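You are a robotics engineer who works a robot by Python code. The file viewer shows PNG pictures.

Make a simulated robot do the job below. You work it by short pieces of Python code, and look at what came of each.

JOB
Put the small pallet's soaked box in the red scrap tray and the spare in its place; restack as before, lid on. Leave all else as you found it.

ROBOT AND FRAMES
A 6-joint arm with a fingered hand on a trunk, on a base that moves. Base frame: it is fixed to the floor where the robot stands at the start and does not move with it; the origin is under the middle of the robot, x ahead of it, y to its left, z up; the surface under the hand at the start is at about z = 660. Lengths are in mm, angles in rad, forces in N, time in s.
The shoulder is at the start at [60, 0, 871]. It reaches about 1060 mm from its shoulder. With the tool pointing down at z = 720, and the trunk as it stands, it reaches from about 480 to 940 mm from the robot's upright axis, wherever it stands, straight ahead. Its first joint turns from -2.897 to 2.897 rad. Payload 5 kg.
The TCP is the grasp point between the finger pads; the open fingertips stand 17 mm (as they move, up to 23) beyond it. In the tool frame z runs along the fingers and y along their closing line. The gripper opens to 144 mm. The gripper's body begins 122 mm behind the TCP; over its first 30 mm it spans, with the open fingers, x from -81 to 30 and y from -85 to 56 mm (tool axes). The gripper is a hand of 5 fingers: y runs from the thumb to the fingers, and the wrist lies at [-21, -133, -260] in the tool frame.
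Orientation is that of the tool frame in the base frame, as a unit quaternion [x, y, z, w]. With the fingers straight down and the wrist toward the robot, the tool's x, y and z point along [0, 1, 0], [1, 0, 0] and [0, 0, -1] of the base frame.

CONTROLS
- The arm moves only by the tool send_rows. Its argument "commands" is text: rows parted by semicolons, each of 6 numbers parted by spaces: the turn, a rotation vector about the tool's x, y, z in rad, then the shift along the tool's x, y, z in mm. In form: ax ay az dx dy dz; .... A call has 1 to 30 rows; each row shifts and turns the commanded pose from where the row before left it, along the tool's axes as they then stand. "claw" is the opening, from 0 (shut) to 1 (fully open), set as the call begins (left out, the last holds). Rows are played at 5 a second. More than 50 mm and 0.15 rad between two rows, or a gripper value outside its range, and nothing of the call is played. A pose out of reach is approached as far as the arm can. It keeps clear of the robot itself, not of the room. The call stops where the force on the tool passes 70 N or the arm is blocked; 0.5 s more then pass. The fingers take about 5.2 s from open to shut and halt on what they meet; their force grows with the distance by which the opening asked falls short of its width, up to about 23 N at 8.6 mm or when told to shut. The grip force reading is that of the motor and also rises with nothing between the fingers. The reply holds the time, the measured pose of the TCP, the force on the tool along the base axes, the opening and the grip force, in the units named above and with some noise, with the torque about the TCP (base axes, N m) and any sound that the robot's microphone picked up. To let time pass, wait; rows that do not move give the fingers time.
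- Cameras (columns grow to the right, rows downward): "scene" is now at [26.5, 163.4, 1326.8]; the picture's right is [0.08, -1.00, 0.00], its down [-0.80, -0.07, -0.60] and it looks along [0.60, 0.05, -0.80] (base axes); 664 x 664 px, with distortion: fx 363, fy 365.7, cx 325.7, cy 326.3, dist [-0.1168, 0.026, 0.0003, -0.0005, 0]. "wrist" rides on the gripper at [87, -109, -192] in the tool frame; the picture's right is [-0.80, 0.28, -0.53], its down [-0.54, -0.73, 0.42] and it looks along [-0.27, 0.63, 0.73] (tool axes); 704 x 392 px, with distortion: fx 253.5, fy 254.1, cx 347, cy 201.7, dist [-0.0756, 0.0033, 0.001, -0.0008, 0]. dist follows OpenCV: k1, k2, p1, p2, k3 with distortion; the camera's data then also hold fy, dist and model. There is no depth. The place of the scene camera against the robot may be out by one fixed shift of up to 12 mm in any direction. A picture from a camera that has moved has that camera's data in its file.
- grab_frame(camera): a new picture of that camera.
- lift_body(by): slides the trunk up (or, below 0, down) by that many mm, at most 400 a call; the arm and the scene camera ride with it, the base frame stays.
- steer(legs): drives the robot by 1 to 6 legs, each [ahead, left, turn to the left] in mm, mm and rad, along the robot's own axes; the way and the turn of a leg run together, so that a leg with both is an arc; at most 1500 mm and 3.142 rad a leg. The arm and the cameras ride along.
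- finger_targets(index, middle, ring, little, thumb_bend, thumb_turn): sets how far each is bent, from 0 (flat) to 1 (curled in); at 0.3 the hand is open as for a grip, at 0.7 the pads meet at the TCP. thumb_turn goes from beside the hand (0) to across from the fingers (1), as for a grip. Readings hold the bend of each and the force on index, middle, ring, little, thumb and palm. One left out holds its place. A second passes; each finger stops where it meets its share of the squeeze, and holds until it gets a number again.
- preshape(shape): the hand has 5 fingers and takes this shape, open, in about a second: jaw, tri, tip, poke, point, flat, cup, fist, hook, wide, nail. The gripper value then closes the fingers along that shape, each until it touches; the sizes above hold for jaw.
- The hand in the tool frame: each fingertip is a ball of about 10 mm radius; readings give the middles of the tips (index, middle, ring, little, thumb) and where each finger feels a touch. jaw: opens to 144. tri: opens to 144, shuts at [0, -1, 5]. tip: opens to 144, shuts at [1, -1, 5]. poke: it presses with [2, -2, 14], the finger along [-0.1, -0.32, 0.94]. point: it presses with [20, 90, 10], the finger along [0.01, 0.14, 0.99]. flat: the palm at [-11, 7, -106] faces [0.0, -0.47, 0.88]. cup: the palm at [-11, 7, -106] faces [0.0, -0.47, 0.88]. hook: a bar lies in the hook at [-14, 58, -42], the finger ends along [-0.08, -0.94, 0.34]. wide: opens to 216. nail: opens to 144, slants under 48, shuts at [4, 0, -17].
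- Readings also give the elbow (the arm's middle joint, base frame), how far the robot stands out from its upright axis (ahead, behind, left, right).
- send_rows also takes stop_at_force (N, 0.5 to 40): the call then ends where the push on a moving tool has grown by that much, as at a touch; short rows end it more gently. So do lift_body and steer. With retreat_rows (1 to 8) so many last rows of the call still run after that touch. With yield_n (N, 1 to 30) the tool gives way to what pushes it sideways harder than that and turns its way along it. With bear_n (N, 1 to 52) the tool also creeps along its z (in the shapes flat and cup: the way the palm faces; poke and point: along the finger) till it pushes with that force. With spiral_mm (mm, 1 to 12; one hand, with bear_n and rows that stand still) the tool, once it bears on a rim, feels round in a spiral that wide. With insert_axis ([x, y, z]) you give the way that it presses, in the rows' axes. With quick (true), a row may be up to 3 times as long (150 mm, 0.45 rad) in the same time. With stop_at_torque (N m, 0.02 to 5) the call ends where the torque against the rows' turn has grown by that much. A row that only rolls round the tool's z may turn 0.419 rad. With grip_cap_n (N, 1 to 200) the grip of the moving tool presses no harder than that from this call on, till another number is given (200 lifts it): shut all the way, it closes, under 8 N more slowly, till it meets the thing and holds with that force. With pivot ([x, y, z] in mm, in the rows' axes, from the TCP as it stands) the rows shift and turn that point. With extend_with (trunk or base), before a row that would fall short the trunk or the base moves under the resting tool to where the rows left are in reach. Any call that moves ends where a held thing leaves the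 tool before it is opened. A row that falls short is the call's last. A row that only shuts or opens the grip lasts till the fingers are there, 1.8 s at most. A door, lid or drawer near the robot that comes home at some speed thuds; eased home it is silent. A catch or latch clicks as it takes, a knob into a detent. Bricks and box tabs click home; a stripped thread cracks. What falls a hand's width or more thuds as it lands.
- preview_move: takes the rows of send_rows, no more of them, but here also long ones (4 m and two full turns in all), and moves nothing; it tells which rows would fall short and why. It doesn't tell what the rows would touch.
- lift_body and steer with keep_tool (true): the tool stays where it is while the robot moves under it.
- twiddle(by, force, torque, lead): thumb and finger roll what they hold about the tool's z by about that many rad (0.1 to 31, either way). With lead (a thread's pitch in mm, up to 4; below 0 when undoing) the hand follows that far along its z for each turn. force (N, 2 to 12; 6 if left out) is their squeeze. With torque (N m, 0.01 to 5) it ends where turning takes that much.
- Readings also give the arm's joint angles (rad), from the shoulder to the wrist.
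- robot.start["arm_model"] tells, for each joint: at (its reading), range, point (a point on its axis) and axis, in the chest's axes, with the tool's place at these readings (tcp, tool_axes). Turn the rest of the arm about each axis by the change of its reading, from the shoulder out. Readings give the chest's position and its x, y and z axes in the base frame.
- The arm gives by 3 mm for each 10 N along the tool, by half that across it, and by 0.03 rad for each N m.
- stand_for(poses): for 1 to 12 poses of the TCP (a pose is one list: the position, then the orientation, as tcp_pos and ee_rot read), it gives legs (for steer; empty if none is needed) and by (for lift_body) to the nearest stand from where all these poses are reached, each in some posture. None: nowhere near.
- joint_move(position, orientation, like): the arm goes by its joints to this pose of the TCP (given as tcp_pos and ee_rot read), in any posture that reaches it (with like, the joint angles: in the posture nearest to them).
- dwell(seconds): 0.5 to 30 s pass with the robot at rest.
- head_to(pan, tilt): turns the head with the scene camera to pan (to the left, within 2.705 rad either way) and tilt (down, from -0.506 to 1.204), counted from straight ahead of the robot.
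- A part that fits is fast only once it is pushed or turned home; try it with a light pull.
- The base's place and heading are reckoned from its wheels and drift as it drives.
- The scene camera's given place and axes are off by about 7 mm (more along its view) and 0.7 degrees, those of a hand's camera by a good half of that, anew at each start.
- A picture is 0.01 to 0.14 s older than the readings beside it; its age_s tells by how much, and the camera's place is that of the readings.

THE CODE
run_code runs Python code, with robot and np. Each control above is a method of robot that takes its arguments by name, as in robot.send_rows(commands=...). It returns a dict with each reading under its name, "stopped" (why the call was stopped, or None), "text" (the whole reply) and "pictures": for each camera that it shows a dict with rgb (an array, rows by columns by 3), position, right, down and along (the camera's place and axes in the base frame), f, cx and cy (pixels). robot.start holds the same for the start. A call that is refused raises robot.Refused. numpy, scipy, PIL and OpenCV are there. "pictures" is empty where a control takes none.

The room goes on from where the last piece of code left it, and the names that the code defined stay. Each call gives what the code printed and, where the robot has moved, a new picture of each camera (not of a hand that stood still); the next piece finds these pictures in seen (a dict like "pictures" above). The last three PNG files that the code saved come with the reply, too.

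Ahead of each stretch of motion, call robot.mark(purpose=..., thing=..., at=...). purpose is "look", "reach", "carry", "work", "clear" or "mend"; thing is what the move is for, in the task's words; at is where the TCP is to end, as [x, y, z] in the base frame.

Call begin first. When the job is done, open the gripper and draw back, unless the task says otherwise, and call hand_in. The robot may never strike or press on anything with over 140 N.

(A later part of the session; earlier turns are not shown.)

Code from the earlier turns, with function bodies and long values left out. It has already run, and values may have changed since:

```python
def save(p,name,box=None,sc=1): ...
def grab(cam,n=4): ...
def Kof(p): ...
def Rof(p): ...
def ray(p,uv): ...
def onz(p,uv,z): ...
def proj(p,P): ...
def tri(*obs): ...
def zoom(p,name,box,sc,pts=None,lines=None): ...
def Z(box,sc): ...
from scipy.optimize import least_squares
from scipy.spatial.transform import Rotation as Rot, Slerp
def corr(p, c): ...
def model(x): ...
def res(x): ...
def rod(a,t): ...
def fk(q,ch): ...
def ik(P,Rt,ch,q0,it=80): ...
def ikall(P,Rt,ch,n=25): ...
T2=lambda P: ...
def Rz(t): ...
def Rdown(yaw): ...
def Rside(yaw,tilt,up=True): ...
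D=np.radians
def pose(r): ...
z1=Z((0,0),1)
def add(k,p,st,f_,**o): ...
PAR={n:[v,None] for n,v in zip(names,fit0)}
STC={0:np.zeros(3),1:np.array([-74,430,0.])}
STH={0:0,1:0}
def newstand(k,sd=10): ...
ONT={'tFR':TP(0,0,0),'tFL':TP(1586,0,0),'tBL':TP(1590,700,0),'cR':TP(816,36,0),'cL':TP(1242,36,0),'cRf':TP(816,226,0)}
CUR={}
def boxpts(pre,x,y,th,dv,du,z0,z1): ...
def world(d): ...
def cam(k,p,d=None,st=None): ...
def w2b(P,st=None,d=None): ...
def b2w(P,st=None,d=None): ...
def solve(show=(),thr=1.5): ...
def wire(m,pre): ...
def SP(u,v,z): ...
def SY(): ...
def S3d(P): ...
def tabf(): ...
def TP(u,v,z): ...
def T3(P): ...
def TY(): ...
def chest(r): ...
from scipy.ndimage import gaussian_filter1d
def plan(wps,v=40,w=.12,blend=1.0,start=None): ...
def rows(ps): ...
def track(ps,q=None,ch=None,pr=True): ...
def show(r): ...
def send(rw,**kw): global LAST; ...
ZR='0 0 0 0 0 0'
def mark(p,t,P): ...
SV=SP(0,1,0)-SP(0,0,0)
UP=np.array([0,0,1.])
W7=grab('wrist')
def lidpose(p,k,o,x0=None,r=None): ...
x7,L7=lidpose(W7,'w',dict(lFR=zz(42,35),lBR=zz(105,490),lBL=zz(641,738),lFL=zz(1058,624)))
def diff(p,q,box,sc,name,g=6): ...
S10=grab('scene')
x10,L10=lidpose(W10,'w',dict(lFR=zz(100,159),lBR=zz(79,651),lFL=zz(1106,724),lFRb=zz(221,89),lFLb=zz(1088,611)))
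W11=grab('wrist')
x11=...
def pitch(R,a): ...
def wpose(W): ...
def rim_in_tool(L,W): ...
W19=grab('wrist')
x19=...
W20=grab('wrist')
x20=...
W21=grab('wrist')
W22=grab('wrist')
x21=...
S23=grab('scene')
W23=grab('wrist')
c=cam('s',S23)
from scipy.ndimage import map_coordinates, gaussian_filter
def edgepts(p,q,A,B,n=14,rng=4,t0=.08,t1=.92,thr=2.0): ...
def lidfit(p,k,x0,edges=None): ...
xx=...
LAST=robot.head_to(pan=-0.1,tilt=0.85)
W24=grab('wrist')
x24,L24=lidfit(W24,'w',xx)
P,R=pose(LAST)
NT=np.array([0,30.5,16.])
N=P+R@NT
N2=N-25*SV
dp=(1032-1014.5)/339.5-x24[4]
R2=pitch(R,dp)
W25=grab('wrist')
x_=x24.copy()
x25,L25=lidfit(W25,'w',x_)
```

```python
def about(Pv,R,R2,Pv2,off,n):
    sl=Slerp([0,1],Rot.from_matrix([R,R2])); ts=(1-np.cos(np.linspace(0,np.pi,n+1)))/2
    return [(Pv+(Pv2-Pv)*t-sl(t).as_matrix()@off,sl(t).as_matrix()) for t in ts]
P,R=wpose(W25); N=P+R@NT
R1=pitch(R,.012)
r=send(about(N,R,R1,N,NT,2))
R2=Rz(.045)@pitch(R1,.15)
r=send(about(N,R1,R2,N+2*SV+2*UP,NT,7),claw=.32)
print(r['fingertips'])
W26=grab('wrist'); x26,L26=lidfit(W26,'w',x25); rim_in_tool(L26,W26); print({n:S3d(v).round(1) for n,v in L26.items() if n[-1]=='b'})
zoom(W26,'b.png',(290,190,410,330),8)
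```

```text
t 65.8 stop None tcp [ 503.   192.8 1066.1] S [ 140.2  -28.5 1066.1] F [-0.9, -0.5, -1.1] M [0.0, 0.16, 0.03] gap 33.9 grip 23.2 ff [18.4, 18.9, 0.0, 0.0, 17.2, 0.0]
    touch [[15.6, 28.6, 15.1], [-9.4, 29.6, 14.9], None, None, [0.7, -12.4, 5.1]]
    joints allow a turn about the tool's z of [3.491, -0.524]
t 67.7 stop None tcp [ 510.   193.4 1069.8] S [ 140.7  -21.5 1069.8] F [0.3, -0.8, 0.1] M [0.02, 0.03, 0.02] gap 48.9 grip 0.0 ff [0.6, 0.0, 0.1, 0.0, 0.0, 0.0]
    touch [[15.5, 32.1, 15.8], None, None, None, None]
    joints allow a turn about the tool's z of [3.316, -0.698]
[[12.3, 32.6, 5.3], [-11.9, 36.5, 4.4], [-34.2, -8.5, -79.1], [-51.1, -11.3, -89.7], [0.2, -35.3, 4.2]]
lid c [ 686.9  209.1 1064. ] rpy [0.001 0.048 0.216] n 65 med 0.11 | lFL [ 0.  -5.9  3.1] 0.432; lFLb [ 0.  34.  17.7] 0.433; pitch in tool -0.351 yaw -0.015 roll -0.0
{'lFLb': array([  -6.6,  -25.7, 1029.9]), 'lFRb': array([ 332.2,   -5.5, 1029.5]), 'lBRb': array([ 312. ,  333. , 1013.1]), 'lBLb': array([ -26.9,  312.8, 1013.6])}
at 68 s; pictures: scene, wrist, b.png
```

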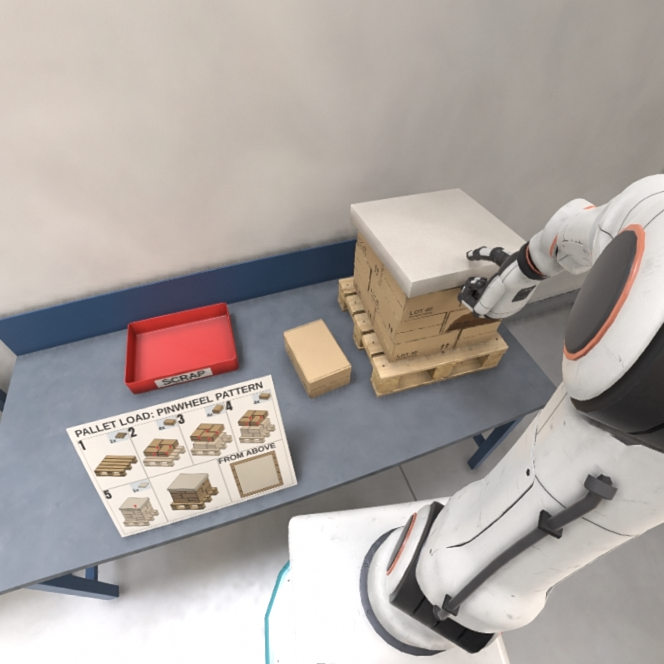

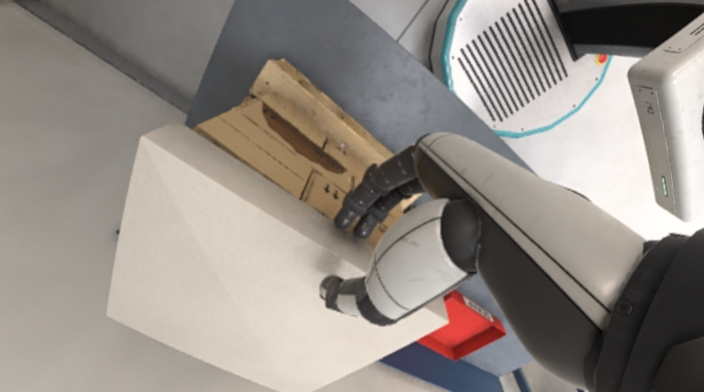

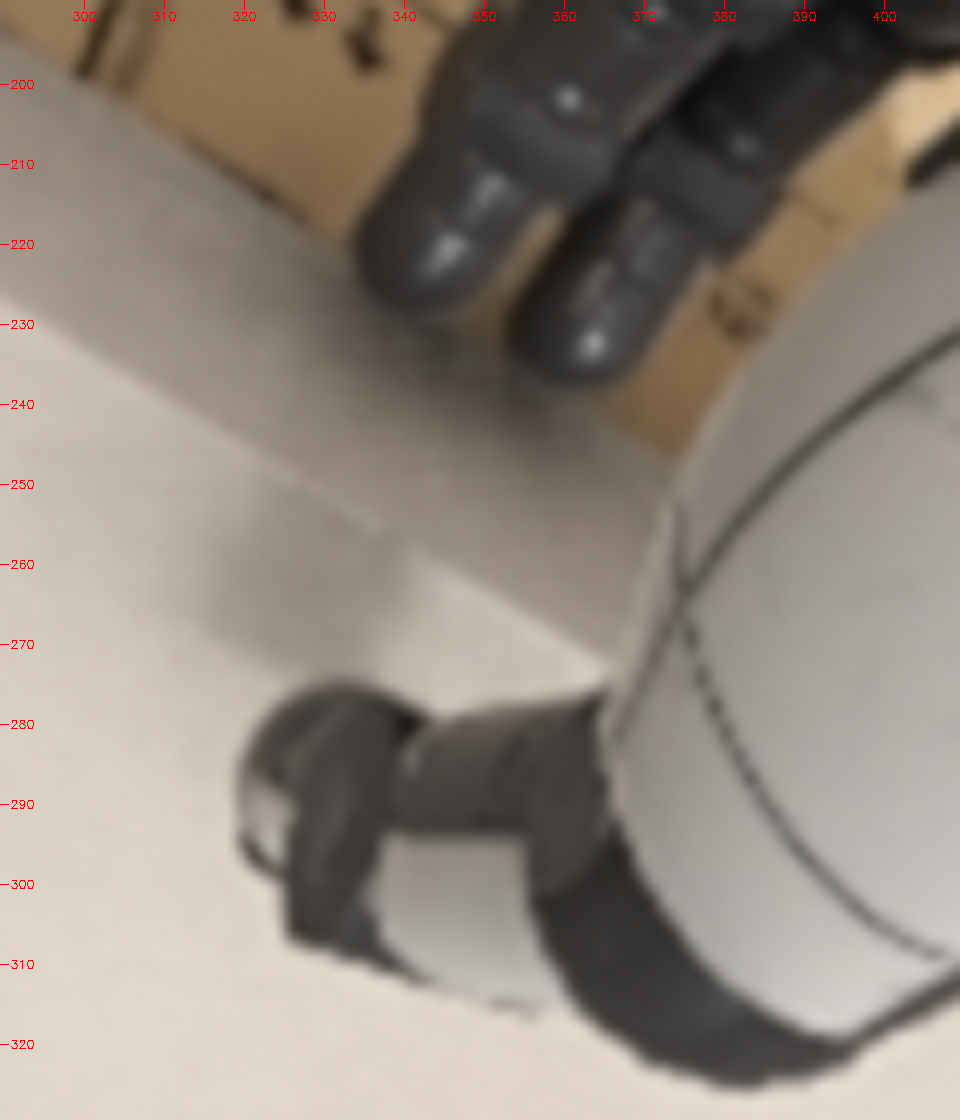

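```python
r=send([ZR]*12,claw=0); print(r['fingertips'])
W27=grab('wrist'); x27,L27=lidfit(W27,'w',x26); rim_in_tool(L27,W27); print({n:S3d(v).round(1) for n,v in L27.items() if n[-1]=='b'})
```

```text
t 74.2 stop None tcp [ 509.9  193.3 1069.9] S [ 140.7  -21.6 1069.9] F [0.1, 0.3, 1.1] M [0.01, 0.03, -0.02] gap 0.0 grip 2.8 ff [0.1, 0.1, 0.0, 0.1, 0.1, 0.0]
    mean force [-0.09, -0.01, -0.05]
    joints allow a turn about the tool's z of [3.316, -0.698]
[[11.8, 6.8, 5.8], [-13.0, 8.7, 4.5], [-35.6, -9.8, -87.4], [-51.7, -9.8, -94.9], [-0.2, -5.5, 3.4]]
lid c [ 677.4  201.4 1057. ] rpy [0.037 0.134 0.233] n 20 med 0.85 | lFL [  0.  -10.   -9.5] 0.406; lFLb [ 0.  31.1  1.6] 0.411; pitch in tool -0.264 yaw -0.033 roll 0.028
{'lFLb': array([   1.5,  -40.7, 1043.9]), 'lFRb': array([ 339.8,  -16.2, 1031.3]), 'lBRb': array([313.9, 319.3, 986. ]), 'lBLb': array([-24.5, 294.8, 998.5])}
at 74 s; pictures: scene, wrist
```

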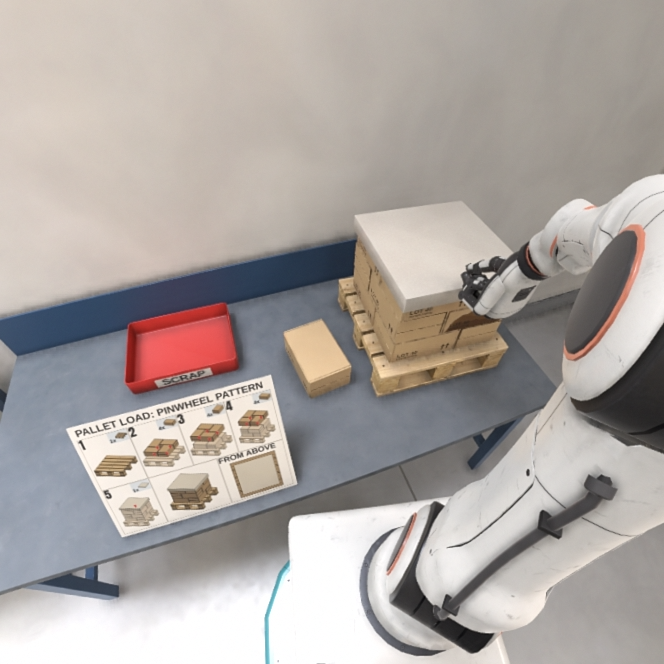

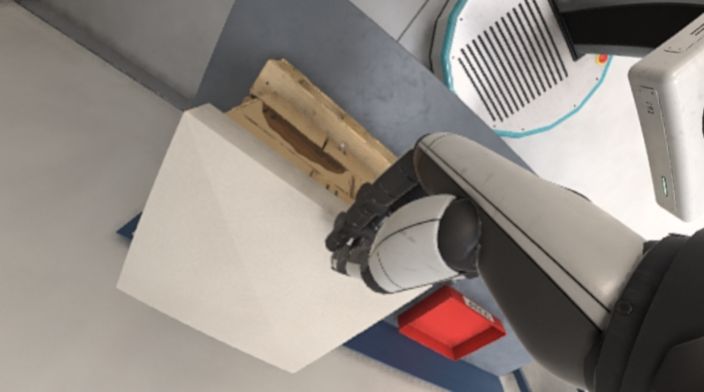

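```python
S27=grab('scene')
x27,L27=lidpose(W27,'w',dict(lFR=(184,110),lBR=(117,287),lBL=(294,372),lFRb=(209,103)))
x27,L27=lidfit(W27,'w',x27,[('lFR','lBR',.05,.95),('lBR','lBL',.05,.95),('lBL','lFL',.05,.9),('lFR','lFL',.03,.48),('lFRb','lFLb',.03,.42)]); print({n:S3d(v).round(1) for n,v in L27.items() if n[-1]!='b'})
SE=[('lBL','lBR',.05,.95),('lBL','lFL',.05,.95),('lFL','lFR',.03,.35),('lFLb','lFRb',.03,.35),('lBR','lFR',.05,.6),('lBLb','lFLb',.1,.95)]
xs,Ls=lidfit(S27,'s',x27,SE); print({n:S3d(v).round(1) for n,v in Ls.items() if n[-1]!='b'})
xs,Ls=lidfit(S10,'s',x10,SE); print({n:S3d(v).round(1) for n,v in Ls.items() if n[-1]!='b'})
for W,x_ in [(W7,x7),(W11,x11),(W19,x19)]:
    xx,LL=lidfit(W,'w',x_); rim_in_tool(LL,W); print('   ',S3d(LL['lFL']),S3d(LL['lFR']))
zoom(S27,'c.png',(335,185,585,410),5)
```

```text
lid c [ 688.5  201.  1015.1] rpy [-0.002  0.005  0.178] rms 0.45
lid c [ 688.8  200.1 1016.6] rpy [-0.001  0.002  0.173] n 50 med 0.1 | {'lFL': array([  -5. ,  -16.4, 1016.8]), 'lFR': array([ 334.4,  -10.7, 1017. ]), 'lBR': array([ 328.8,  328.7, 1016.4]), 'lBL': array([ -10.7,  323. , 1016.2])}
lid c [ 688.9  200.6 1017.8] rpy [-0.003 -0.002  0.175] n 60 med 0.13 | {'lFL': array([  -5.2,  -16.5, 1017. ]), 'lFR': array([ 334.2,  -10.3, 1018. ]), 'lBR': array([ 327.9,  329.2, 1018.6]), 'lBL': array([ -11.5,  322.9, 1017.6])}
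lid c [ 688.3  201.7 1015.7] rpy [-0.007 -0.004  0.164] n 60 med 0.17 | {'lFL': array([  -8.3,  -15. , 1013.8]), 'lFR': array([ 331.2,  -12.5, 1016. ]), 'lBR': array([ 328.7,  326.9, 1017.6]), 'lBL': array([ -10.8,  324.4, 1015.3])}
lid c [ 693.5  201.3 1017.5] rpy [-0.001  0.001  0.154] n 69 med 0.19 | lFL [ -0.  -21.9   3.4] 0.359; lFLb [-0.  20.1 10.2] 0.358; pitch in tool -0.161 yaw -0.02 roll -0.006
    [  -8.643   -8.382 1017.571] [ 330.84    -9.035 1017.837]
lid c [ 685.5  202.4 1018.1] rpy [0.    0.002 0.16 ] n 69 med 0.16 | lFL [  0.  -20.6  -3.1] 0.423; lFLb [ 0.  21.4  3.2] 0.423; pitch in tool -0.148 yaw -0.012 roll 0.002
    [  -9.925  -17.209 1018.359] [ 329.555  -15.751 1018.358]
lid c [ 697.6  199.8 1053.9] rpy [0.003 0.239 0.16 ] n 70 med 0.2 | lFL [  0.  -13.6   1.8] 0.433; lFLb [ 0.  28.6  6.9] 0.433; pitch in tool -0.119 yaw -0.007 roll 0.005
    [  -5.561   -0.714 1094.538] [ 333.919    0.435 1093.713]
at 74 s; pictures: c.png
```

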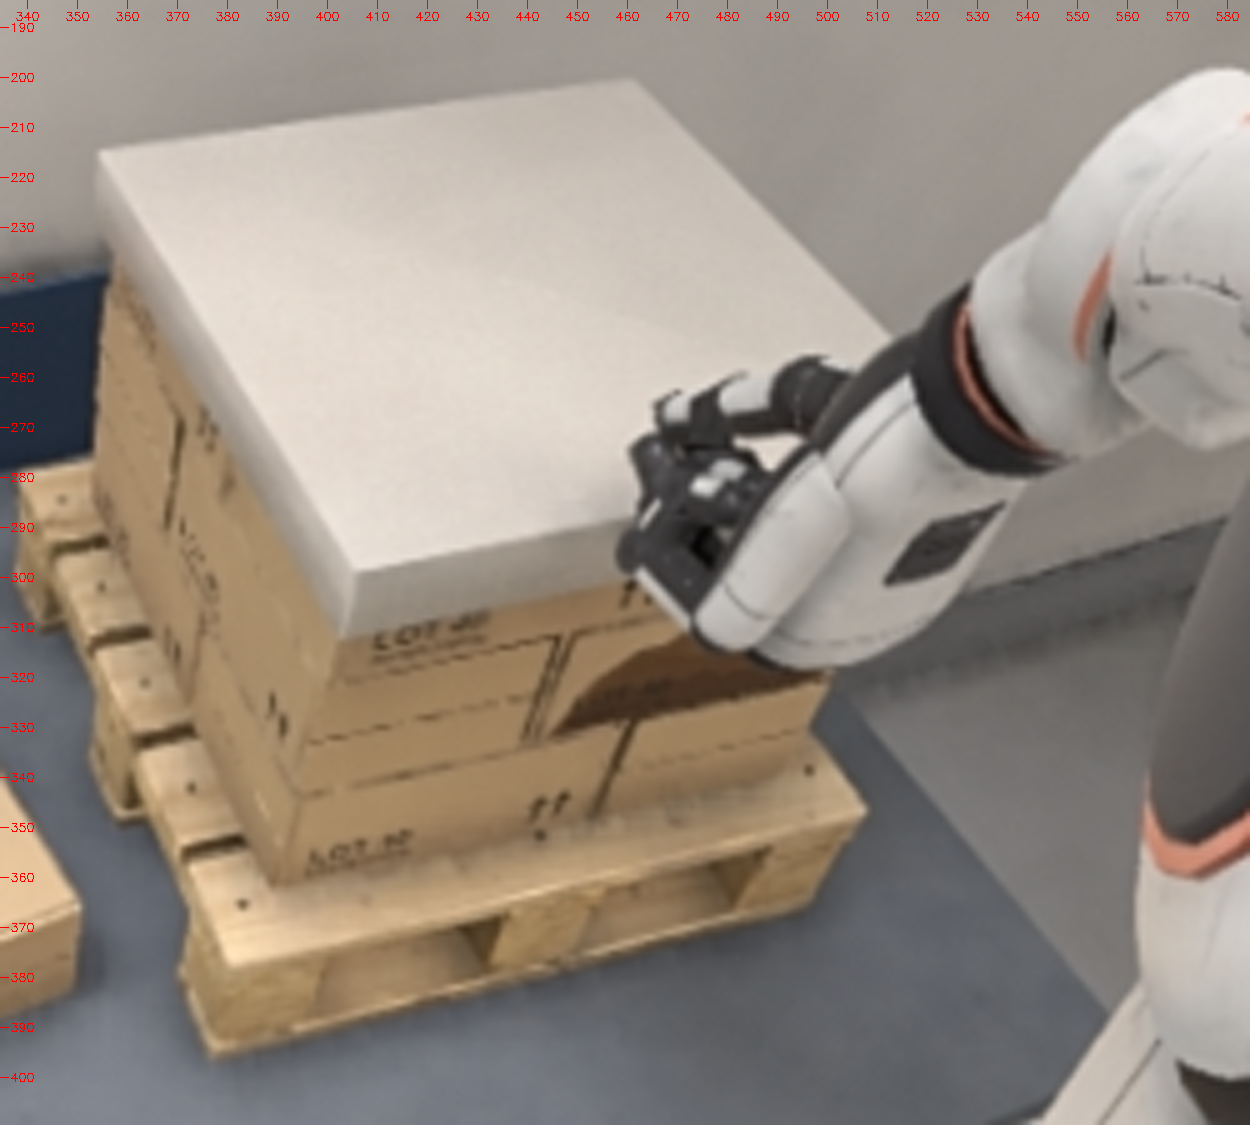

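```python
def cur():
    return wpose(robot.grab_frame(camera='wrist')['pictures']['wrist'])
def go(wps,pre=0,post=0,v=40,w=.12,blend=1.0,**kw):
    return send([ZR]*pre+rows(plan(wps,v=v,w=w,blend=blend,start=cur()))+[ZR]*post,**kw)
Eg=L27['lFLb']+(L27['lFRb']-L27['lFLb'])*.45
Rl=Rside(x27[5]-0.025,.31,False); Pg=Eg-Rl@[0,26,12.3]; print(S3d(Pg))
mark('mend','lid',Pg)
r=go([(Pg-13*SV+35*UP,Rl,10),(Pg-11*SV,Rl,8),(Pg,Rl,4)],w=.04,blend=.5,claw=.41,stop_at_force=4)
W28=grab('wrist'); x28,L28=lidfit(W28,'w',x27); rim_in_tool(L28,W28); print(r['fingertips'])
```

```text
[ 147.741  -17.721 1002.902]
t 78.0 stop None tcp [ 513.6  186.3 1002.9] S [ 148.2  -19.1 1002.9] F [-1.2, -0.6, -0.1] M [0.0, 0.02, -0.02] gap 58.3 grip 0.1 ff [0.0, 0.0, 0.1, 0.0, 0.0, 0.0]
    joints allow a turn about the tool's z of [3.665, -0.349]
lid c [ 687.6  199.3 1016.2] rpy [-0.     0.002  0.175] n 66 med 0.1 | lFL [  0.  -13.5  -0.1] 0.45; lFLb [ 0.  27.  12.7] 0.45; pitch in tool -0.307 yaw -0.029 roll -0.005
[[13.8, 39.4, 6.4], [-11.9, 38.4, 4.3], [-36.3, -10.0, -78.8], [-51.8, -11.9, -88.1], [-0.4, -41.2, 4.2]]
at 78 s; pictures: scene, wrist
```

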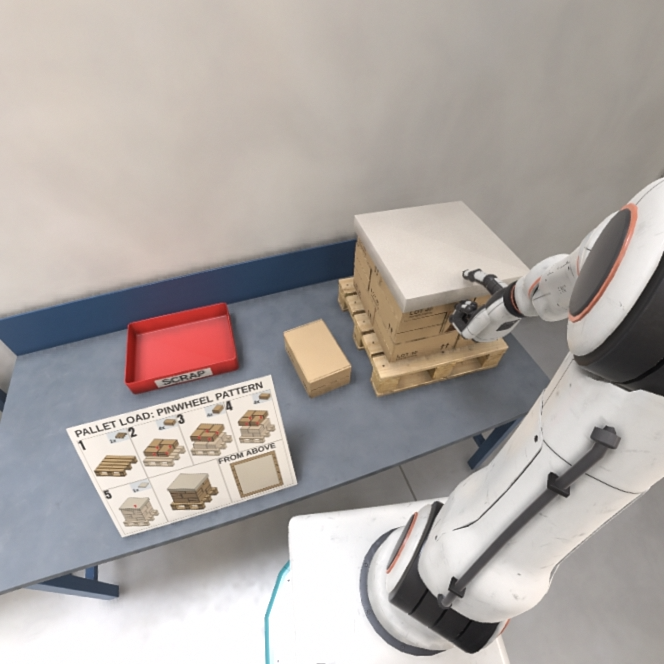

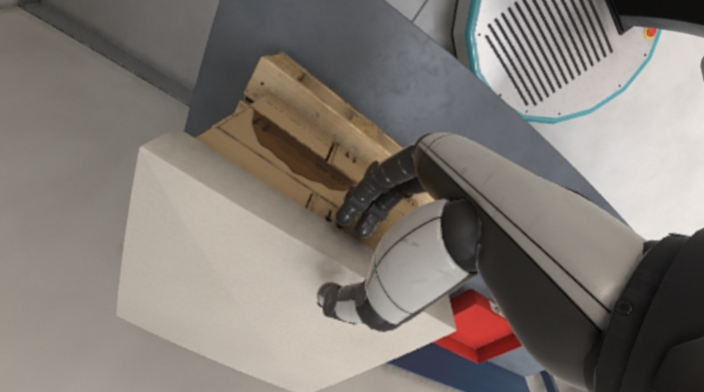

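```python
r=send(['0 0 0 0 3 0.3']*2)
r=send([ZR]*12,claw=0); print(r['fingertips'])
W29=grab('wrist'); x29,L29=lidfit(W29,'w',x28); x29,L29=lidfit(W29,'w',x29); rim_in_tool(L29,W29); print({n:S3d(v).round(1) for n,v in L29.items() if n[-1]=='b'})
zoom(W29,'b.png',(290,190,410,330),8)
```

```text
t 78.8 stop None tcp [513.6 185.8 997. ] S [148.7 -19.1 997. ] F [-0.5, -0.3, 0.3] M [-0.01, 0.01, 0.03] gap 58.3 grip 0.1 ff [0.0, 0.0, 0.0, 0.0, 0.0, 0.0]
    joints allow a turn about the tool's z of [3.665, -0.349]
t 82.5 stop None tcp [513.4 186.  996.2] S [148.5 -19.3 996.2] F [0.0, -0.7, 2.9] M [0.05, 0.2, 0.11] gap 30.7 grip 22.5 ff [9.9, 12.4, 0.1, 0.1, 20.5, 0.0]
    mean force [-0.24, -0.19, 1.8]
    touch [[17.3, 17.6, 15.9], [-9.2, 18.2, 14.7], None, None, [-0.4, -25.2, 5.8]]
    joints allow a turn about the tool's z of [3.665, -0.349]
[[12.0, 19.9, 4.4], [-12.7, 21.7, 5.4], [-35.5, -7.4, -93.1], [-52.8, -7.5, -100.4], [-0.4, -31.4, 3.1]]
lid c [ 692.8  198.9 1018.2] rpy [ 0.002 -0.011  0.167] n 62 med 0.13 | lid c [ 692.8  198.9 1018.2] rpy [ 0.002 -0.011  0.167] n 62 med 0.12 | lFL [  0.  -21.    2.7] 0.451; lFLb [ 0.  19.3 16.1] 0.451; pitch in tool -0.322 yaw -0.02 roll -0.004
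{'lFLb': array([ -4.4, -11.1, 974. ]), 'lFRb': array([335.1,  -7.5, 973.4]), 'lBRb': array([331.5, 331.9, 977.2]), 'lBLb': array([ -8. , 328.4, 977.8])}
at 83 s; pictures: scene, wrist, b.png
```

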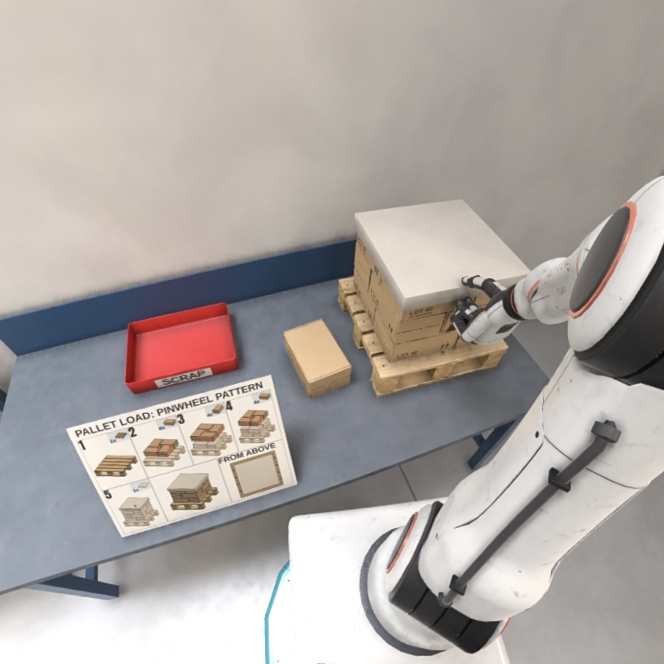

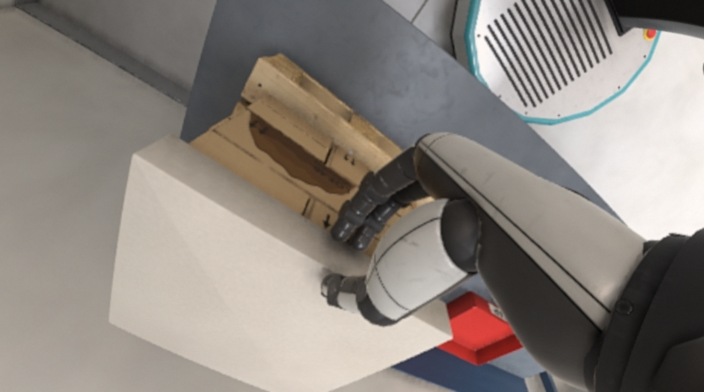

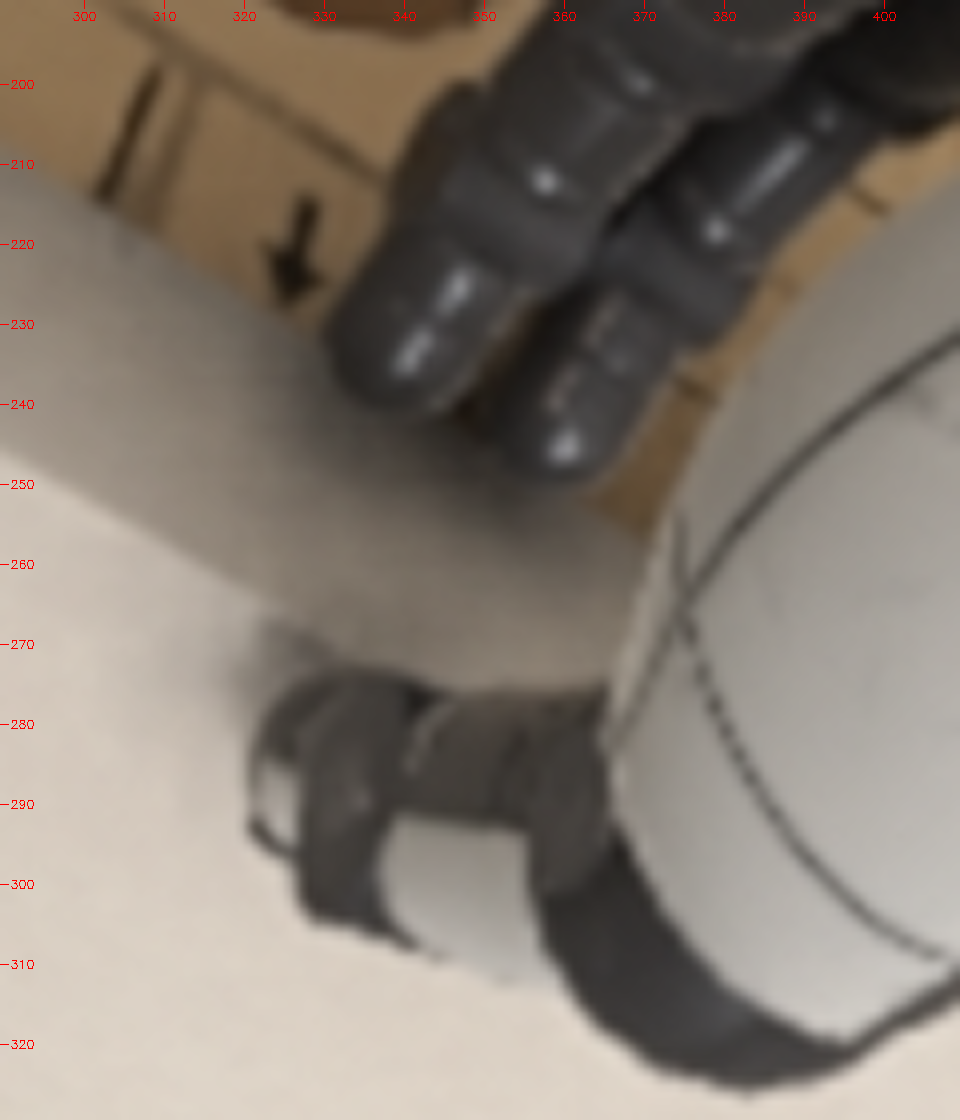

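```python
P,R=cur(); mark('carry','lid',P+75*UP)
r=go([(P+45*UP,R,8),(P+75*UP,R,12)],post=3,stop_at_force=8); print(r['fingertips'])
def held(Wprev,xprev):
    W=grab('wrist',2); P1,R1=wpose(Wprev); P2,R2=wpose(W)
    x=np.r_[P2+R2@R1.T@(xprev[:3]-P1),Rot.from_matrix(R2@R1.T@Rot.from_euler('xyz',xprev[3:]).as_matrix()).as_euler('xyz')]
    x,L=lidfit(W,'w',x); rim_in_tool(L,W); return W,x,L
W30,x30,L30=held(W29,x29)
```

```text
t 86.5 stop None tcp [ 513.1  186.  1072.2] S [ 148.5  -19.6 1072.2] F [-0.4, 0.4, -1.3] M [-0.04, 0.19, -0.01] gap 29.1 grip 23.3 ff [9.8, 15.2, 0.1, 0.0, 18.3, 0.0]
    mean force [0.07, -0.01, -0.93]
    touch [[16.3, 17.9, 15.0], [-8.3, 20.1, 15.5], None, None, [0.5, -23.9, 6.0]]
    joints allow a turn about the tool's z of [3.491, -0.698]
[[11.3, 19.4, 5.6], [-11.7, 22.6, 5.9], [-36.6, -6.2, -93.4], [-52.8, -7.5, -100.4], [0.2, -30.8, 3.9]]
lid c [ 692.9  197.1 1094.4] rpy [-0.02  -0.031  0.16 ] n 61 med 0.09 | lFL [  0.  -19.8   2.6] 0.453; lFLb [ 0.  20.3 16.7] 0.45; pitch in tool -0.337 yaw -0.014 roll -0.025
at 87 s; pictures: scene, wrist
```

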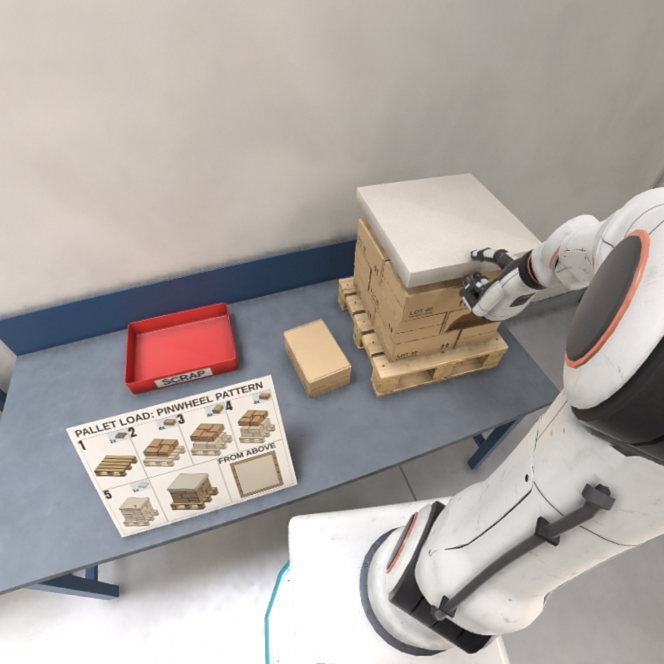

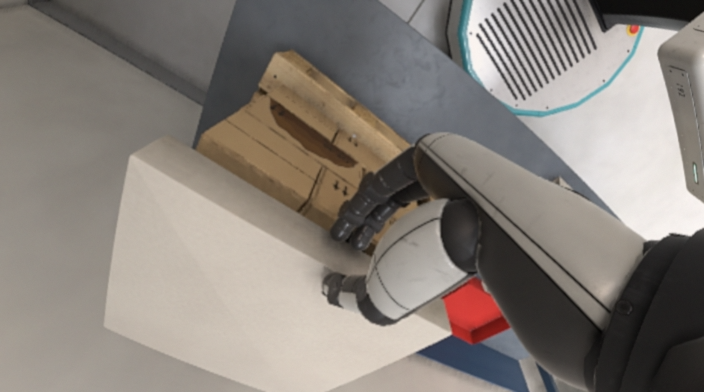

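```python
for i in range(2):
    LAST=robot.dwell(seconds=1.5); show(LAST); print(LAST['fingertips'])
    W30,x30,L30=held(W30,x30)
```

```text
t 88.0 stop None tcp [ 513.1  186.  1072.2] S [ 148.5  -19.6 1072.2] F [0.7, -0.2, -1.1] M [-0.03, 0.19, 0.01] gap 29.1 grip 22.7 ff [10.0, 15.2, 0.1, 0.1, 18.3, 0.0]
    mean force [-0.46, -0.13, -1.11]
    touch [[17.4, 17.9, 15.4], [-7.6, 19.7, 16.4], None, None, [0.9, -24.4, 5.8]]
[[11.3, 19.4, 5.6], [-11.7, 22.6, 5.9], [-36.6, -6.2, -93.4], [-52.8, -7.5, -100.4], [0.2, -30.8, 3.9]]
lid c [ 692.9  197.1 1094.5] rpy [-0.021 -0.03   0.16 ] n 61 med 0.09 | lFL [  0.  -19.9   2.6] 0.453; lFLb [ 0.  20.3 16.7] 0.45; pitch in tool -0.337 yaw -0.014 roll -0.026
t 89.5 stop None tcp [ 513.1  186.  1072.2] S [ 148.5  -19.6 1072.2] F [0.0, -0.1, -1.0] M [-0.03, 0.17, 0.01] gap 29.1 grip 23.0 ff [9.9, 15.2, 0.1, 0.0, 18.4, 0.0]
    mean force [-0.11, -0.19, -1.0]
    touch [[17.1, 17.5, 16.8], [-7.9, 20.3, 15.8], None, None, [0.2, -23.3, 5.6]]
[[11.3, 19.4, 5.6], [-11.7, 22.6, 5.9], [-36.6, -6.2, -93.4], [-52.8, -7.5, -100.4], [0.2, -30.8, 3.9]]
lid c [ 692.9  197.1 1094.5] rpy [-0.02  -0.031  0.16 ] n 61 med 0.1 | lFL [  0.  -19.8   2.6] 0.453; lFLb [ 0.  20.3 16.7] 0.45; pitch in tool -0.337 yaw -0.014 roll -0.026
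at 90 s; pictures: scene, wrist
```

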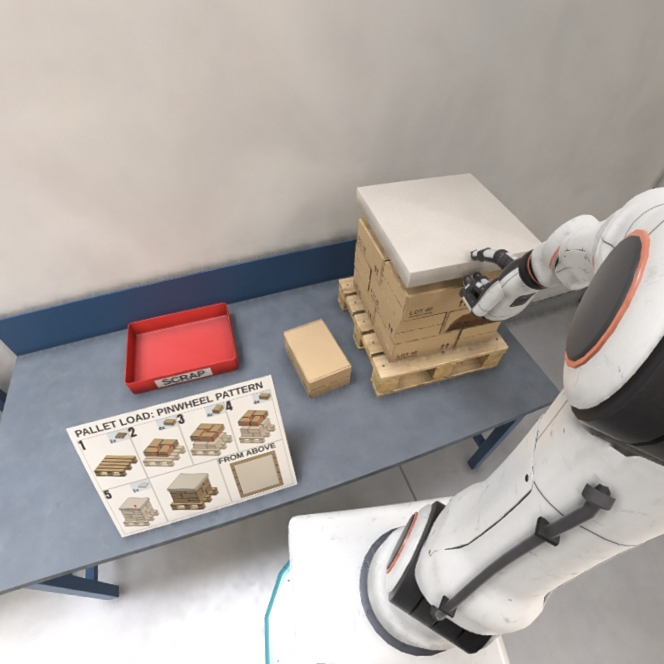

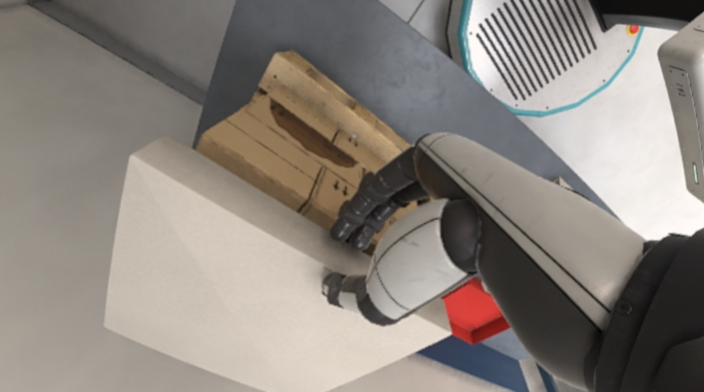

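```python
rA=LAST; ch=chest(LAST); chA=ch.copy(); P,R=cur()
def leg(B,turn):
    ch=chest(LAST); d=Rz(-ch[3]-turn/2)@(np.r_[B[:2],0]-np.r_[ch[:2],0])/np.sinc(turn/2/np.pi); return [[float(d[0]),float(d[1]),float(turn)]]
B=TP(1620,-545,0); turn=.21; print(leg(B,turn))
mark('carry','lid',B+Rz(turn)@(P-np.r_[ch[:2],0]))
LAST=robot.steer(legs=leg(B,turn)); show(LAST); print(T3(chest(LAST)[:3]),chest(LAST),LAST['robot x, y, heading'])
W31,x31,L31=held(W30,x30); S31=grab('scene'); zoom(S31,'a.png',(280,200,664,520),3)
```

```text
[[-335.8078231139575, 873.858694237459, 0.21]]
t 94.3 stop None tcp [ 123.7 1166.3 1072.3] S [-880.5 -251.8 1072.3] F [-0.5, 1.1, -1.2] M [-0.06, 0.23, -0.04] gap 28.7 grip 22.3 ff [10.6, 15.2, 0.0, 0.0, 18.5, 0.0]
    touch [[16.1, 17.8, 16.0], [-8.0, 19.9, 15.6], None, None, [-0.4, -24.4, 7.7]]
[1615.276 -553.188 1110.1  ] [-505.9   1257.7   1110.1      0.249] [-503.4, 1257.1, 0.245]
lid c [ 294.7 1221.  1094.4] rpy [-0.021 -0.024  0.406] n 64 med 0.09 | lFL [  0.  -20.    2.7] 0.452; lFLb [ 0.  20.2 16.6] 0.449; pitch in tool -0.332 yaw -0.013 roll -0.024
at 94 s; pictures: scene, wrist, a.png
```

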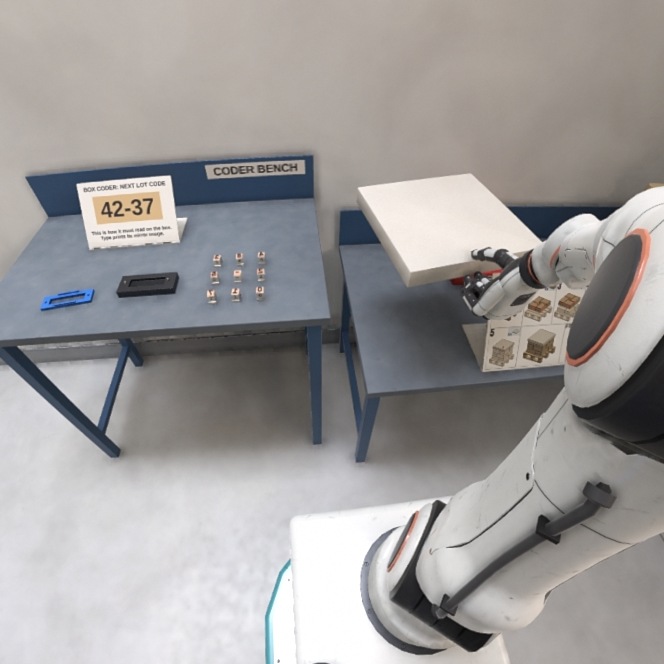

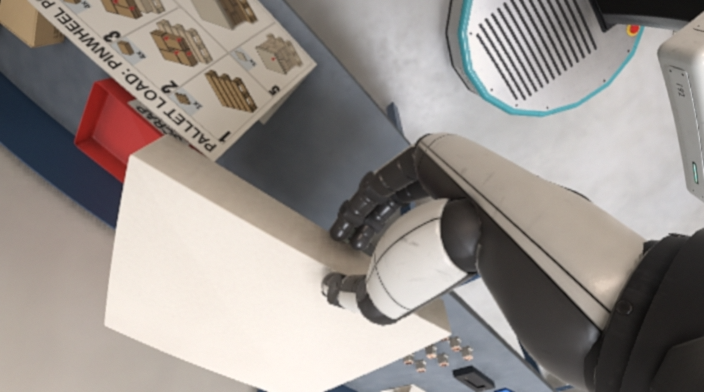

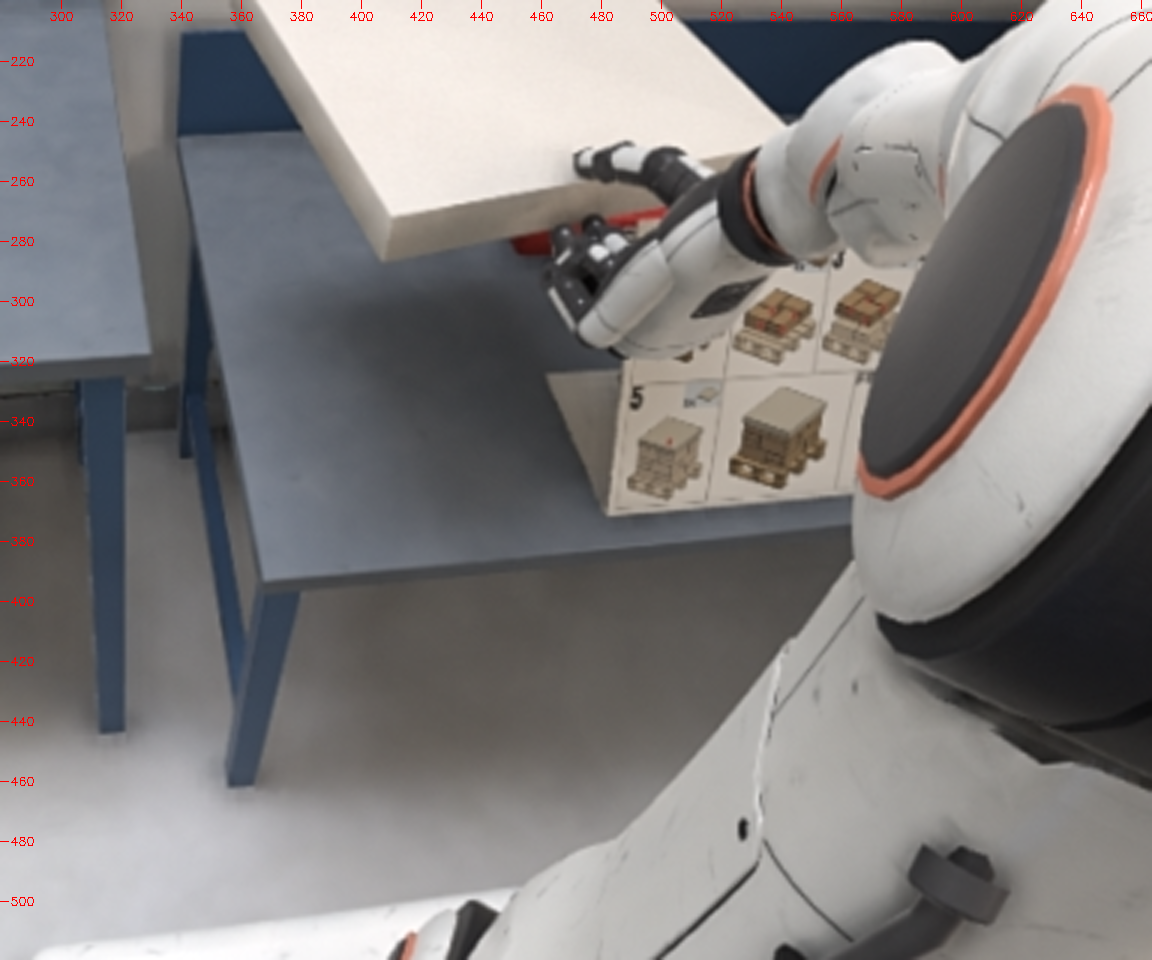

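```python
ST=2; STC[2]=np.r_[chest(LAST)[:2],0]; STH[2]=chest(LAST)[3]; newstand(2,20)
zb=Z((280,200),3)
ONT['cLf']=TP(1225,222,0); PAR['cLf0']=[335,None];PAR['cLf1']=[1053,None]
add('s',S31,2,zb,tFL=(262,582),tBL=(178,138),cL=(608,516),cLf=(546,374))
add('s',S23,1,Z((440,360),5),tFL=(173,123),cL=(321,762),cLt=(987,614))
add('w',W31,2,z1,cL=(317,65),cLt=(213,161))
```

```text
Traceback (most recent call last):
  File "code52", line 4, in <module>
    ONT['cLf']=TP(1225,222,0); PAR['cLf0']=[335,None];PAR['cLf1']=[1053,None]
               ~~^^^^^^^^^^^^
  File "code13", line 14, in TP
    O,tu,tv=tabf(); return O+tu*u+tv*v+[0,0,z]
            ~~~~^^
  File "code13", line 12, in tabf
    m=world(CUR); O=w2b(m['tFR'])*[1,1,0]; E=w2b(m['tFL'])*[1,1,0]; tu=(E-O)/np.linalg.norm(E-O); return O,tu,np.array([tu[1],-tu[0],0])
                    ~~~^^^^^^^^^^
  File "code10", line 58, in w2b
    return (np.array(P)-STC[st])@Rz(d[f'ot{st}']).T+STC[st]+[d[f'ox{st}'],d[f'oy{st}'],0]
                                    ~^^^^^^^^^^^
KeyError: 'ot2'
at 94 s; pictures: none, as the robot has not moved
```

```python
ONT['cLf']=0; PAR['cLf0']=[335,None];PAR['cLf1']=[1053,None]
add('s',S31,2,zb,tFL=(262,582),tBL=(178,138),cL=(608,516),cLf=(546,374))
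add('s',S23,1,Z((440,360),5),tFL=(173,123),cL=(321,762),cLt=(987,614))
add('w',W31,2,z1,cL=(317,65),cLt=(213,161))
solve(show=['ox2','oy2','ot2','tz','x','y','th'])
m=world(CUR); print({n:T3(w2b(m[n])).round() for n in ['cL','cLt','cLf','tFL','tBL']},TY())
c=cam('s',S31); print('edge',T3(onz(c,zb(850,524),CUR['tz'])),T3(onz(c,zb(262,582),CUR['tz'])))
print('leg',T3(onz(c,zb(112,733),0)),'own leg',T3(onz(c,zb(241,785),0)))
c2=cam('s',S23,st=1); c2=dict(c2); 
for z in (850,900,950): print(z,T3(onz(c,zb(152,353),z)).round(),T3(onz(c,(315,198),z)).round(),T3(w2b(b2w(onz(c2,(524,312),z),1))).round())
print({n:T3(v).round() for n,v in L31.items() if n[-1]=='b'})
zoom(cam('w',W31),'a.png',(150,0,480,250),4,lines=[(TP(900,0,662),TP(1577,0,662))])
```

```text
0 s rms 0.59 {'s2R': [1.2, -1.8]}
1 s rms 0.58 {'s0L': [-0.2, 1.5]}
2 w rms 0.92 {'g0': [0.6, 2.9], 'g1': [-1.1, -1.7]}
3 s rms 0.72 {'s0L': [1.8, 1.5], 'bFLb': [1.5, 1.6]}
4 s rms 0.4 {}
5 w rms 0.48 {}
6 w rms 0.36 {}
7 w rms 0.55 {'lFL': [-1.9, 0.5]}
8 s rms 0.4 {}
9 s rms 0.53 {}
10 s rms 0.32 {}
11 w rms 0.3 {}
 hand w [-2.   0.1] hand w [-0.9 -0.3] hand w [ 0.  -0.7] hand w [-0.1  1.4] hand s [-0.2  1. ] hand s [-0.6 -0.5] hand w [ 1.3 -1.4] hand w [ 1.9 -0.5] hand w [ 2.1 -1.6] hand s [1.3 1.1]
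ox2 5.254±3.5; oy2 -5.087±4.4; ot2 0.01139±0.0047; tz 661.7±1.3; x 505.6±1.1; y 334.6±0.94; th 0.1565±0.0022
{'cL': array([1228.,   35.,  664.]), 'cLt': array([1224.,  183.,  926.]), 'cLf': array([1225.,  228.,  664.]), 'tFL': array([1585.,   -0.,  662.]), 'tBL': array([1584.,  693.,  662.])} 0.2408366092092477
edge [964.279  -1.12  661.681] [1589.013    0.05   661.681]
leg [1728.071  146.069    0.   ] own leg [1547.375   48.059    0.   ]
850 [1684.  130.  850.] [1677.  748.  850.] [1715.   99.  850.]
900 [1689.   84.  900.] [1683.  659.  900.] [1663.   66.  900.]
950 [1695.   39.  950.] [1689.  570.  950.] [1610.   34.  950.]
{'lFLb': array([1535.,   22., 1044.]), 'lFRb': array([1200.,   77., 1051.]), 'lBRb': array([1255.,  412., 1059.]), 'lBLb': array([1590.,  357., 1052.])}
at 94 s; pictures: a.png
```

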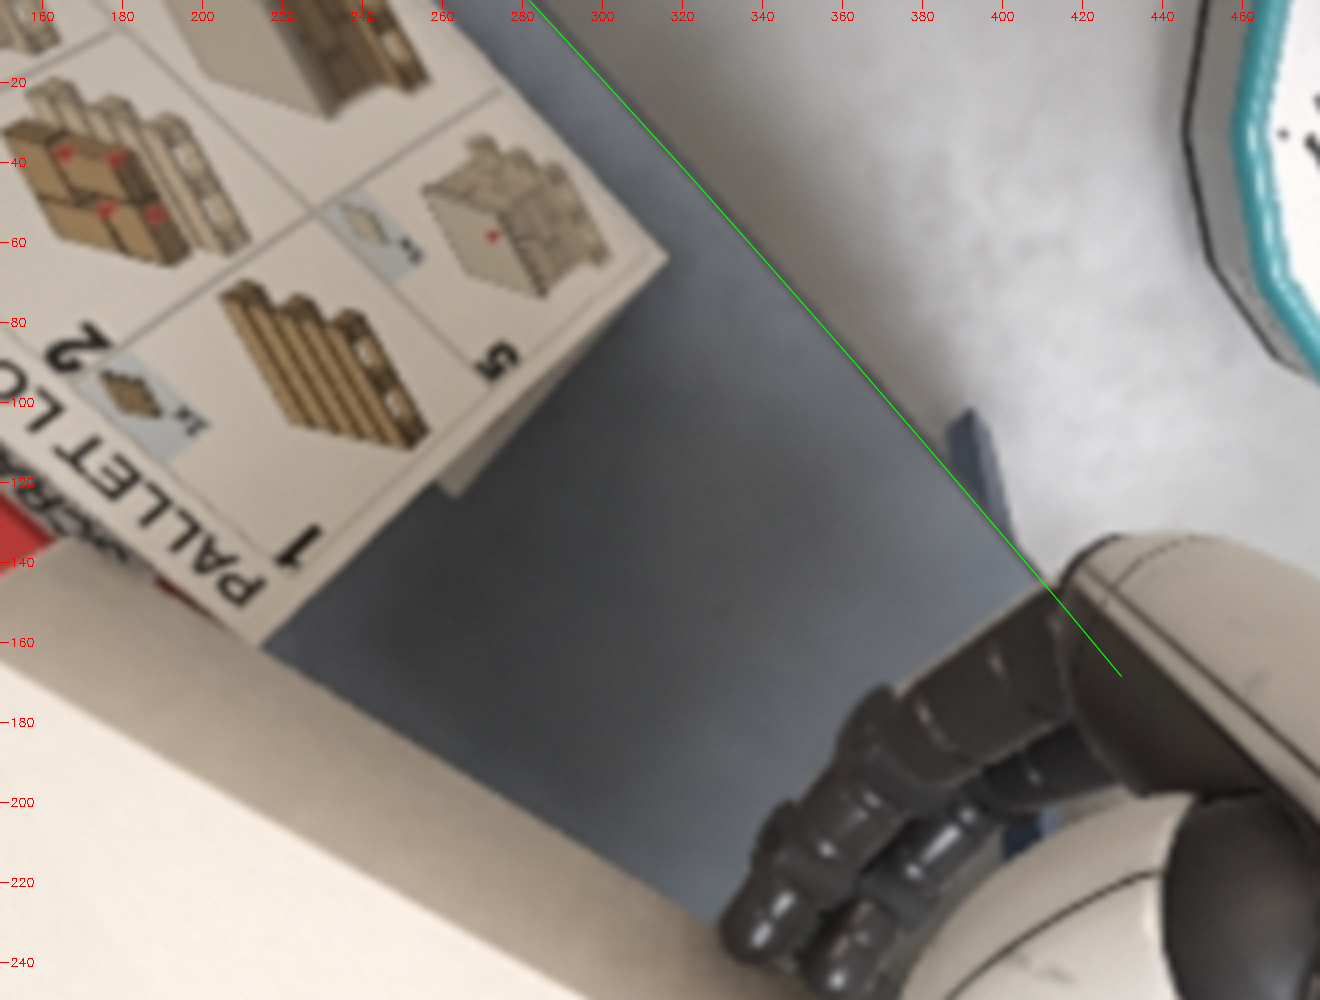

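```python
def tcp_for_lid(W,x,c,yaw,pit=0):
    P,R=wpose(W); Rl=Rot.from_euler('xyz',x[3:]).as_matrix(); Rn=Rot.from_euler('xyz',[0,pit,yaw]).as_matrix(); dR=Rn@Rl.T
    return c+dR@(P-x[:3]),dR@R
def park(uFR,al,zb,over=10):
    h=CUR['lw']/2; vFR=175*np.sin(al)-over
    return TP(uFR+h*(np.cos(al)+np.sin(al)),vFR+h*(np.cos(al)-np.sin(al)),zb+CUR['lh']),TY()+al
w1=tcp_for_lid(W31,x31,*park(1258,D(8.5),985)); w2=tcp_for_lid(W31,x31,*park(1254,D(9),790)); w3=tcp_for_lid(W31,x31,*park(1246,D(11),680))
track(plan([(*w1,22),(*w2,26),(*w3,22)],start=cur()))
mark('carry','lid',w3[0]-18*UP)
r=go([(*w1,22),(*w2,26),(*w3,22)],blend=1.5)
W32,x32,L32=held(W31,x31); print({n:T3(v).round() for n,v in L32.items() if n[-1]=='b'}); S32=grab('scene')
m=world(CUR)
zoom(cam('w',W32),'a.png',(0,0,704,392),2,lines=[(TP(1000,0,661.7),TP(1585,0,661.7))],pts=w2b([m['cL'],m['tFL']]))
zoom(cam('s',S32),'b.png',(330,240,560,430),5,pts=w2b([m['cL'],m['tFL']]))
```

```text
20 rows; err 0.0001 max step 0.18 min [ 0.63 -0.09  2.13  0.51  0.48 -0.06] max [0.68 0.82 2.46 2.03 0.8  1.62] end [ 0.68  0.82  2.27  2.03  0.65 -0.06]
t 99.0 stop None tcp [  56.5 1193.2  704.7] S [-917.8 -315.9  704.7] F [-0.4, -0.3, -0.4] M [-0.06, 0.19, 0.02] gap 29.4 grip 22.8 ff [9.8, 14.8, 0.1, 0.0, 18.8, 0.1]
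    touch [[16.2, 19.4, 15.7], [-9.1, 19.8, 16.2], None, None, [-2.1, -23.2, 6.7]]
    joints allow a turn about the tool's z of [4.189, -1.745]
lid c [ 226.9 1252.3  723.8] rpy [ 0.001 -0.003  0.422] n 62 med 0.08 | lFL [  0.  -19.7   2.7] 0.454; lFLb [ 0.  20.5 16.7] 0.451; pitch in tool -0.336 yaw -0.003 roll -0.022
{'lFLb': array([1579.,  -40.,  681.]), 'lFRb': array([1245.,   21.,  680.]), 'lBRb': array([1306.,  355.,  682.]), 'lBLb': array([1640.,  294.,  682.])}
at 99 s; pictures: scene, wrist, a.png, b.png
```

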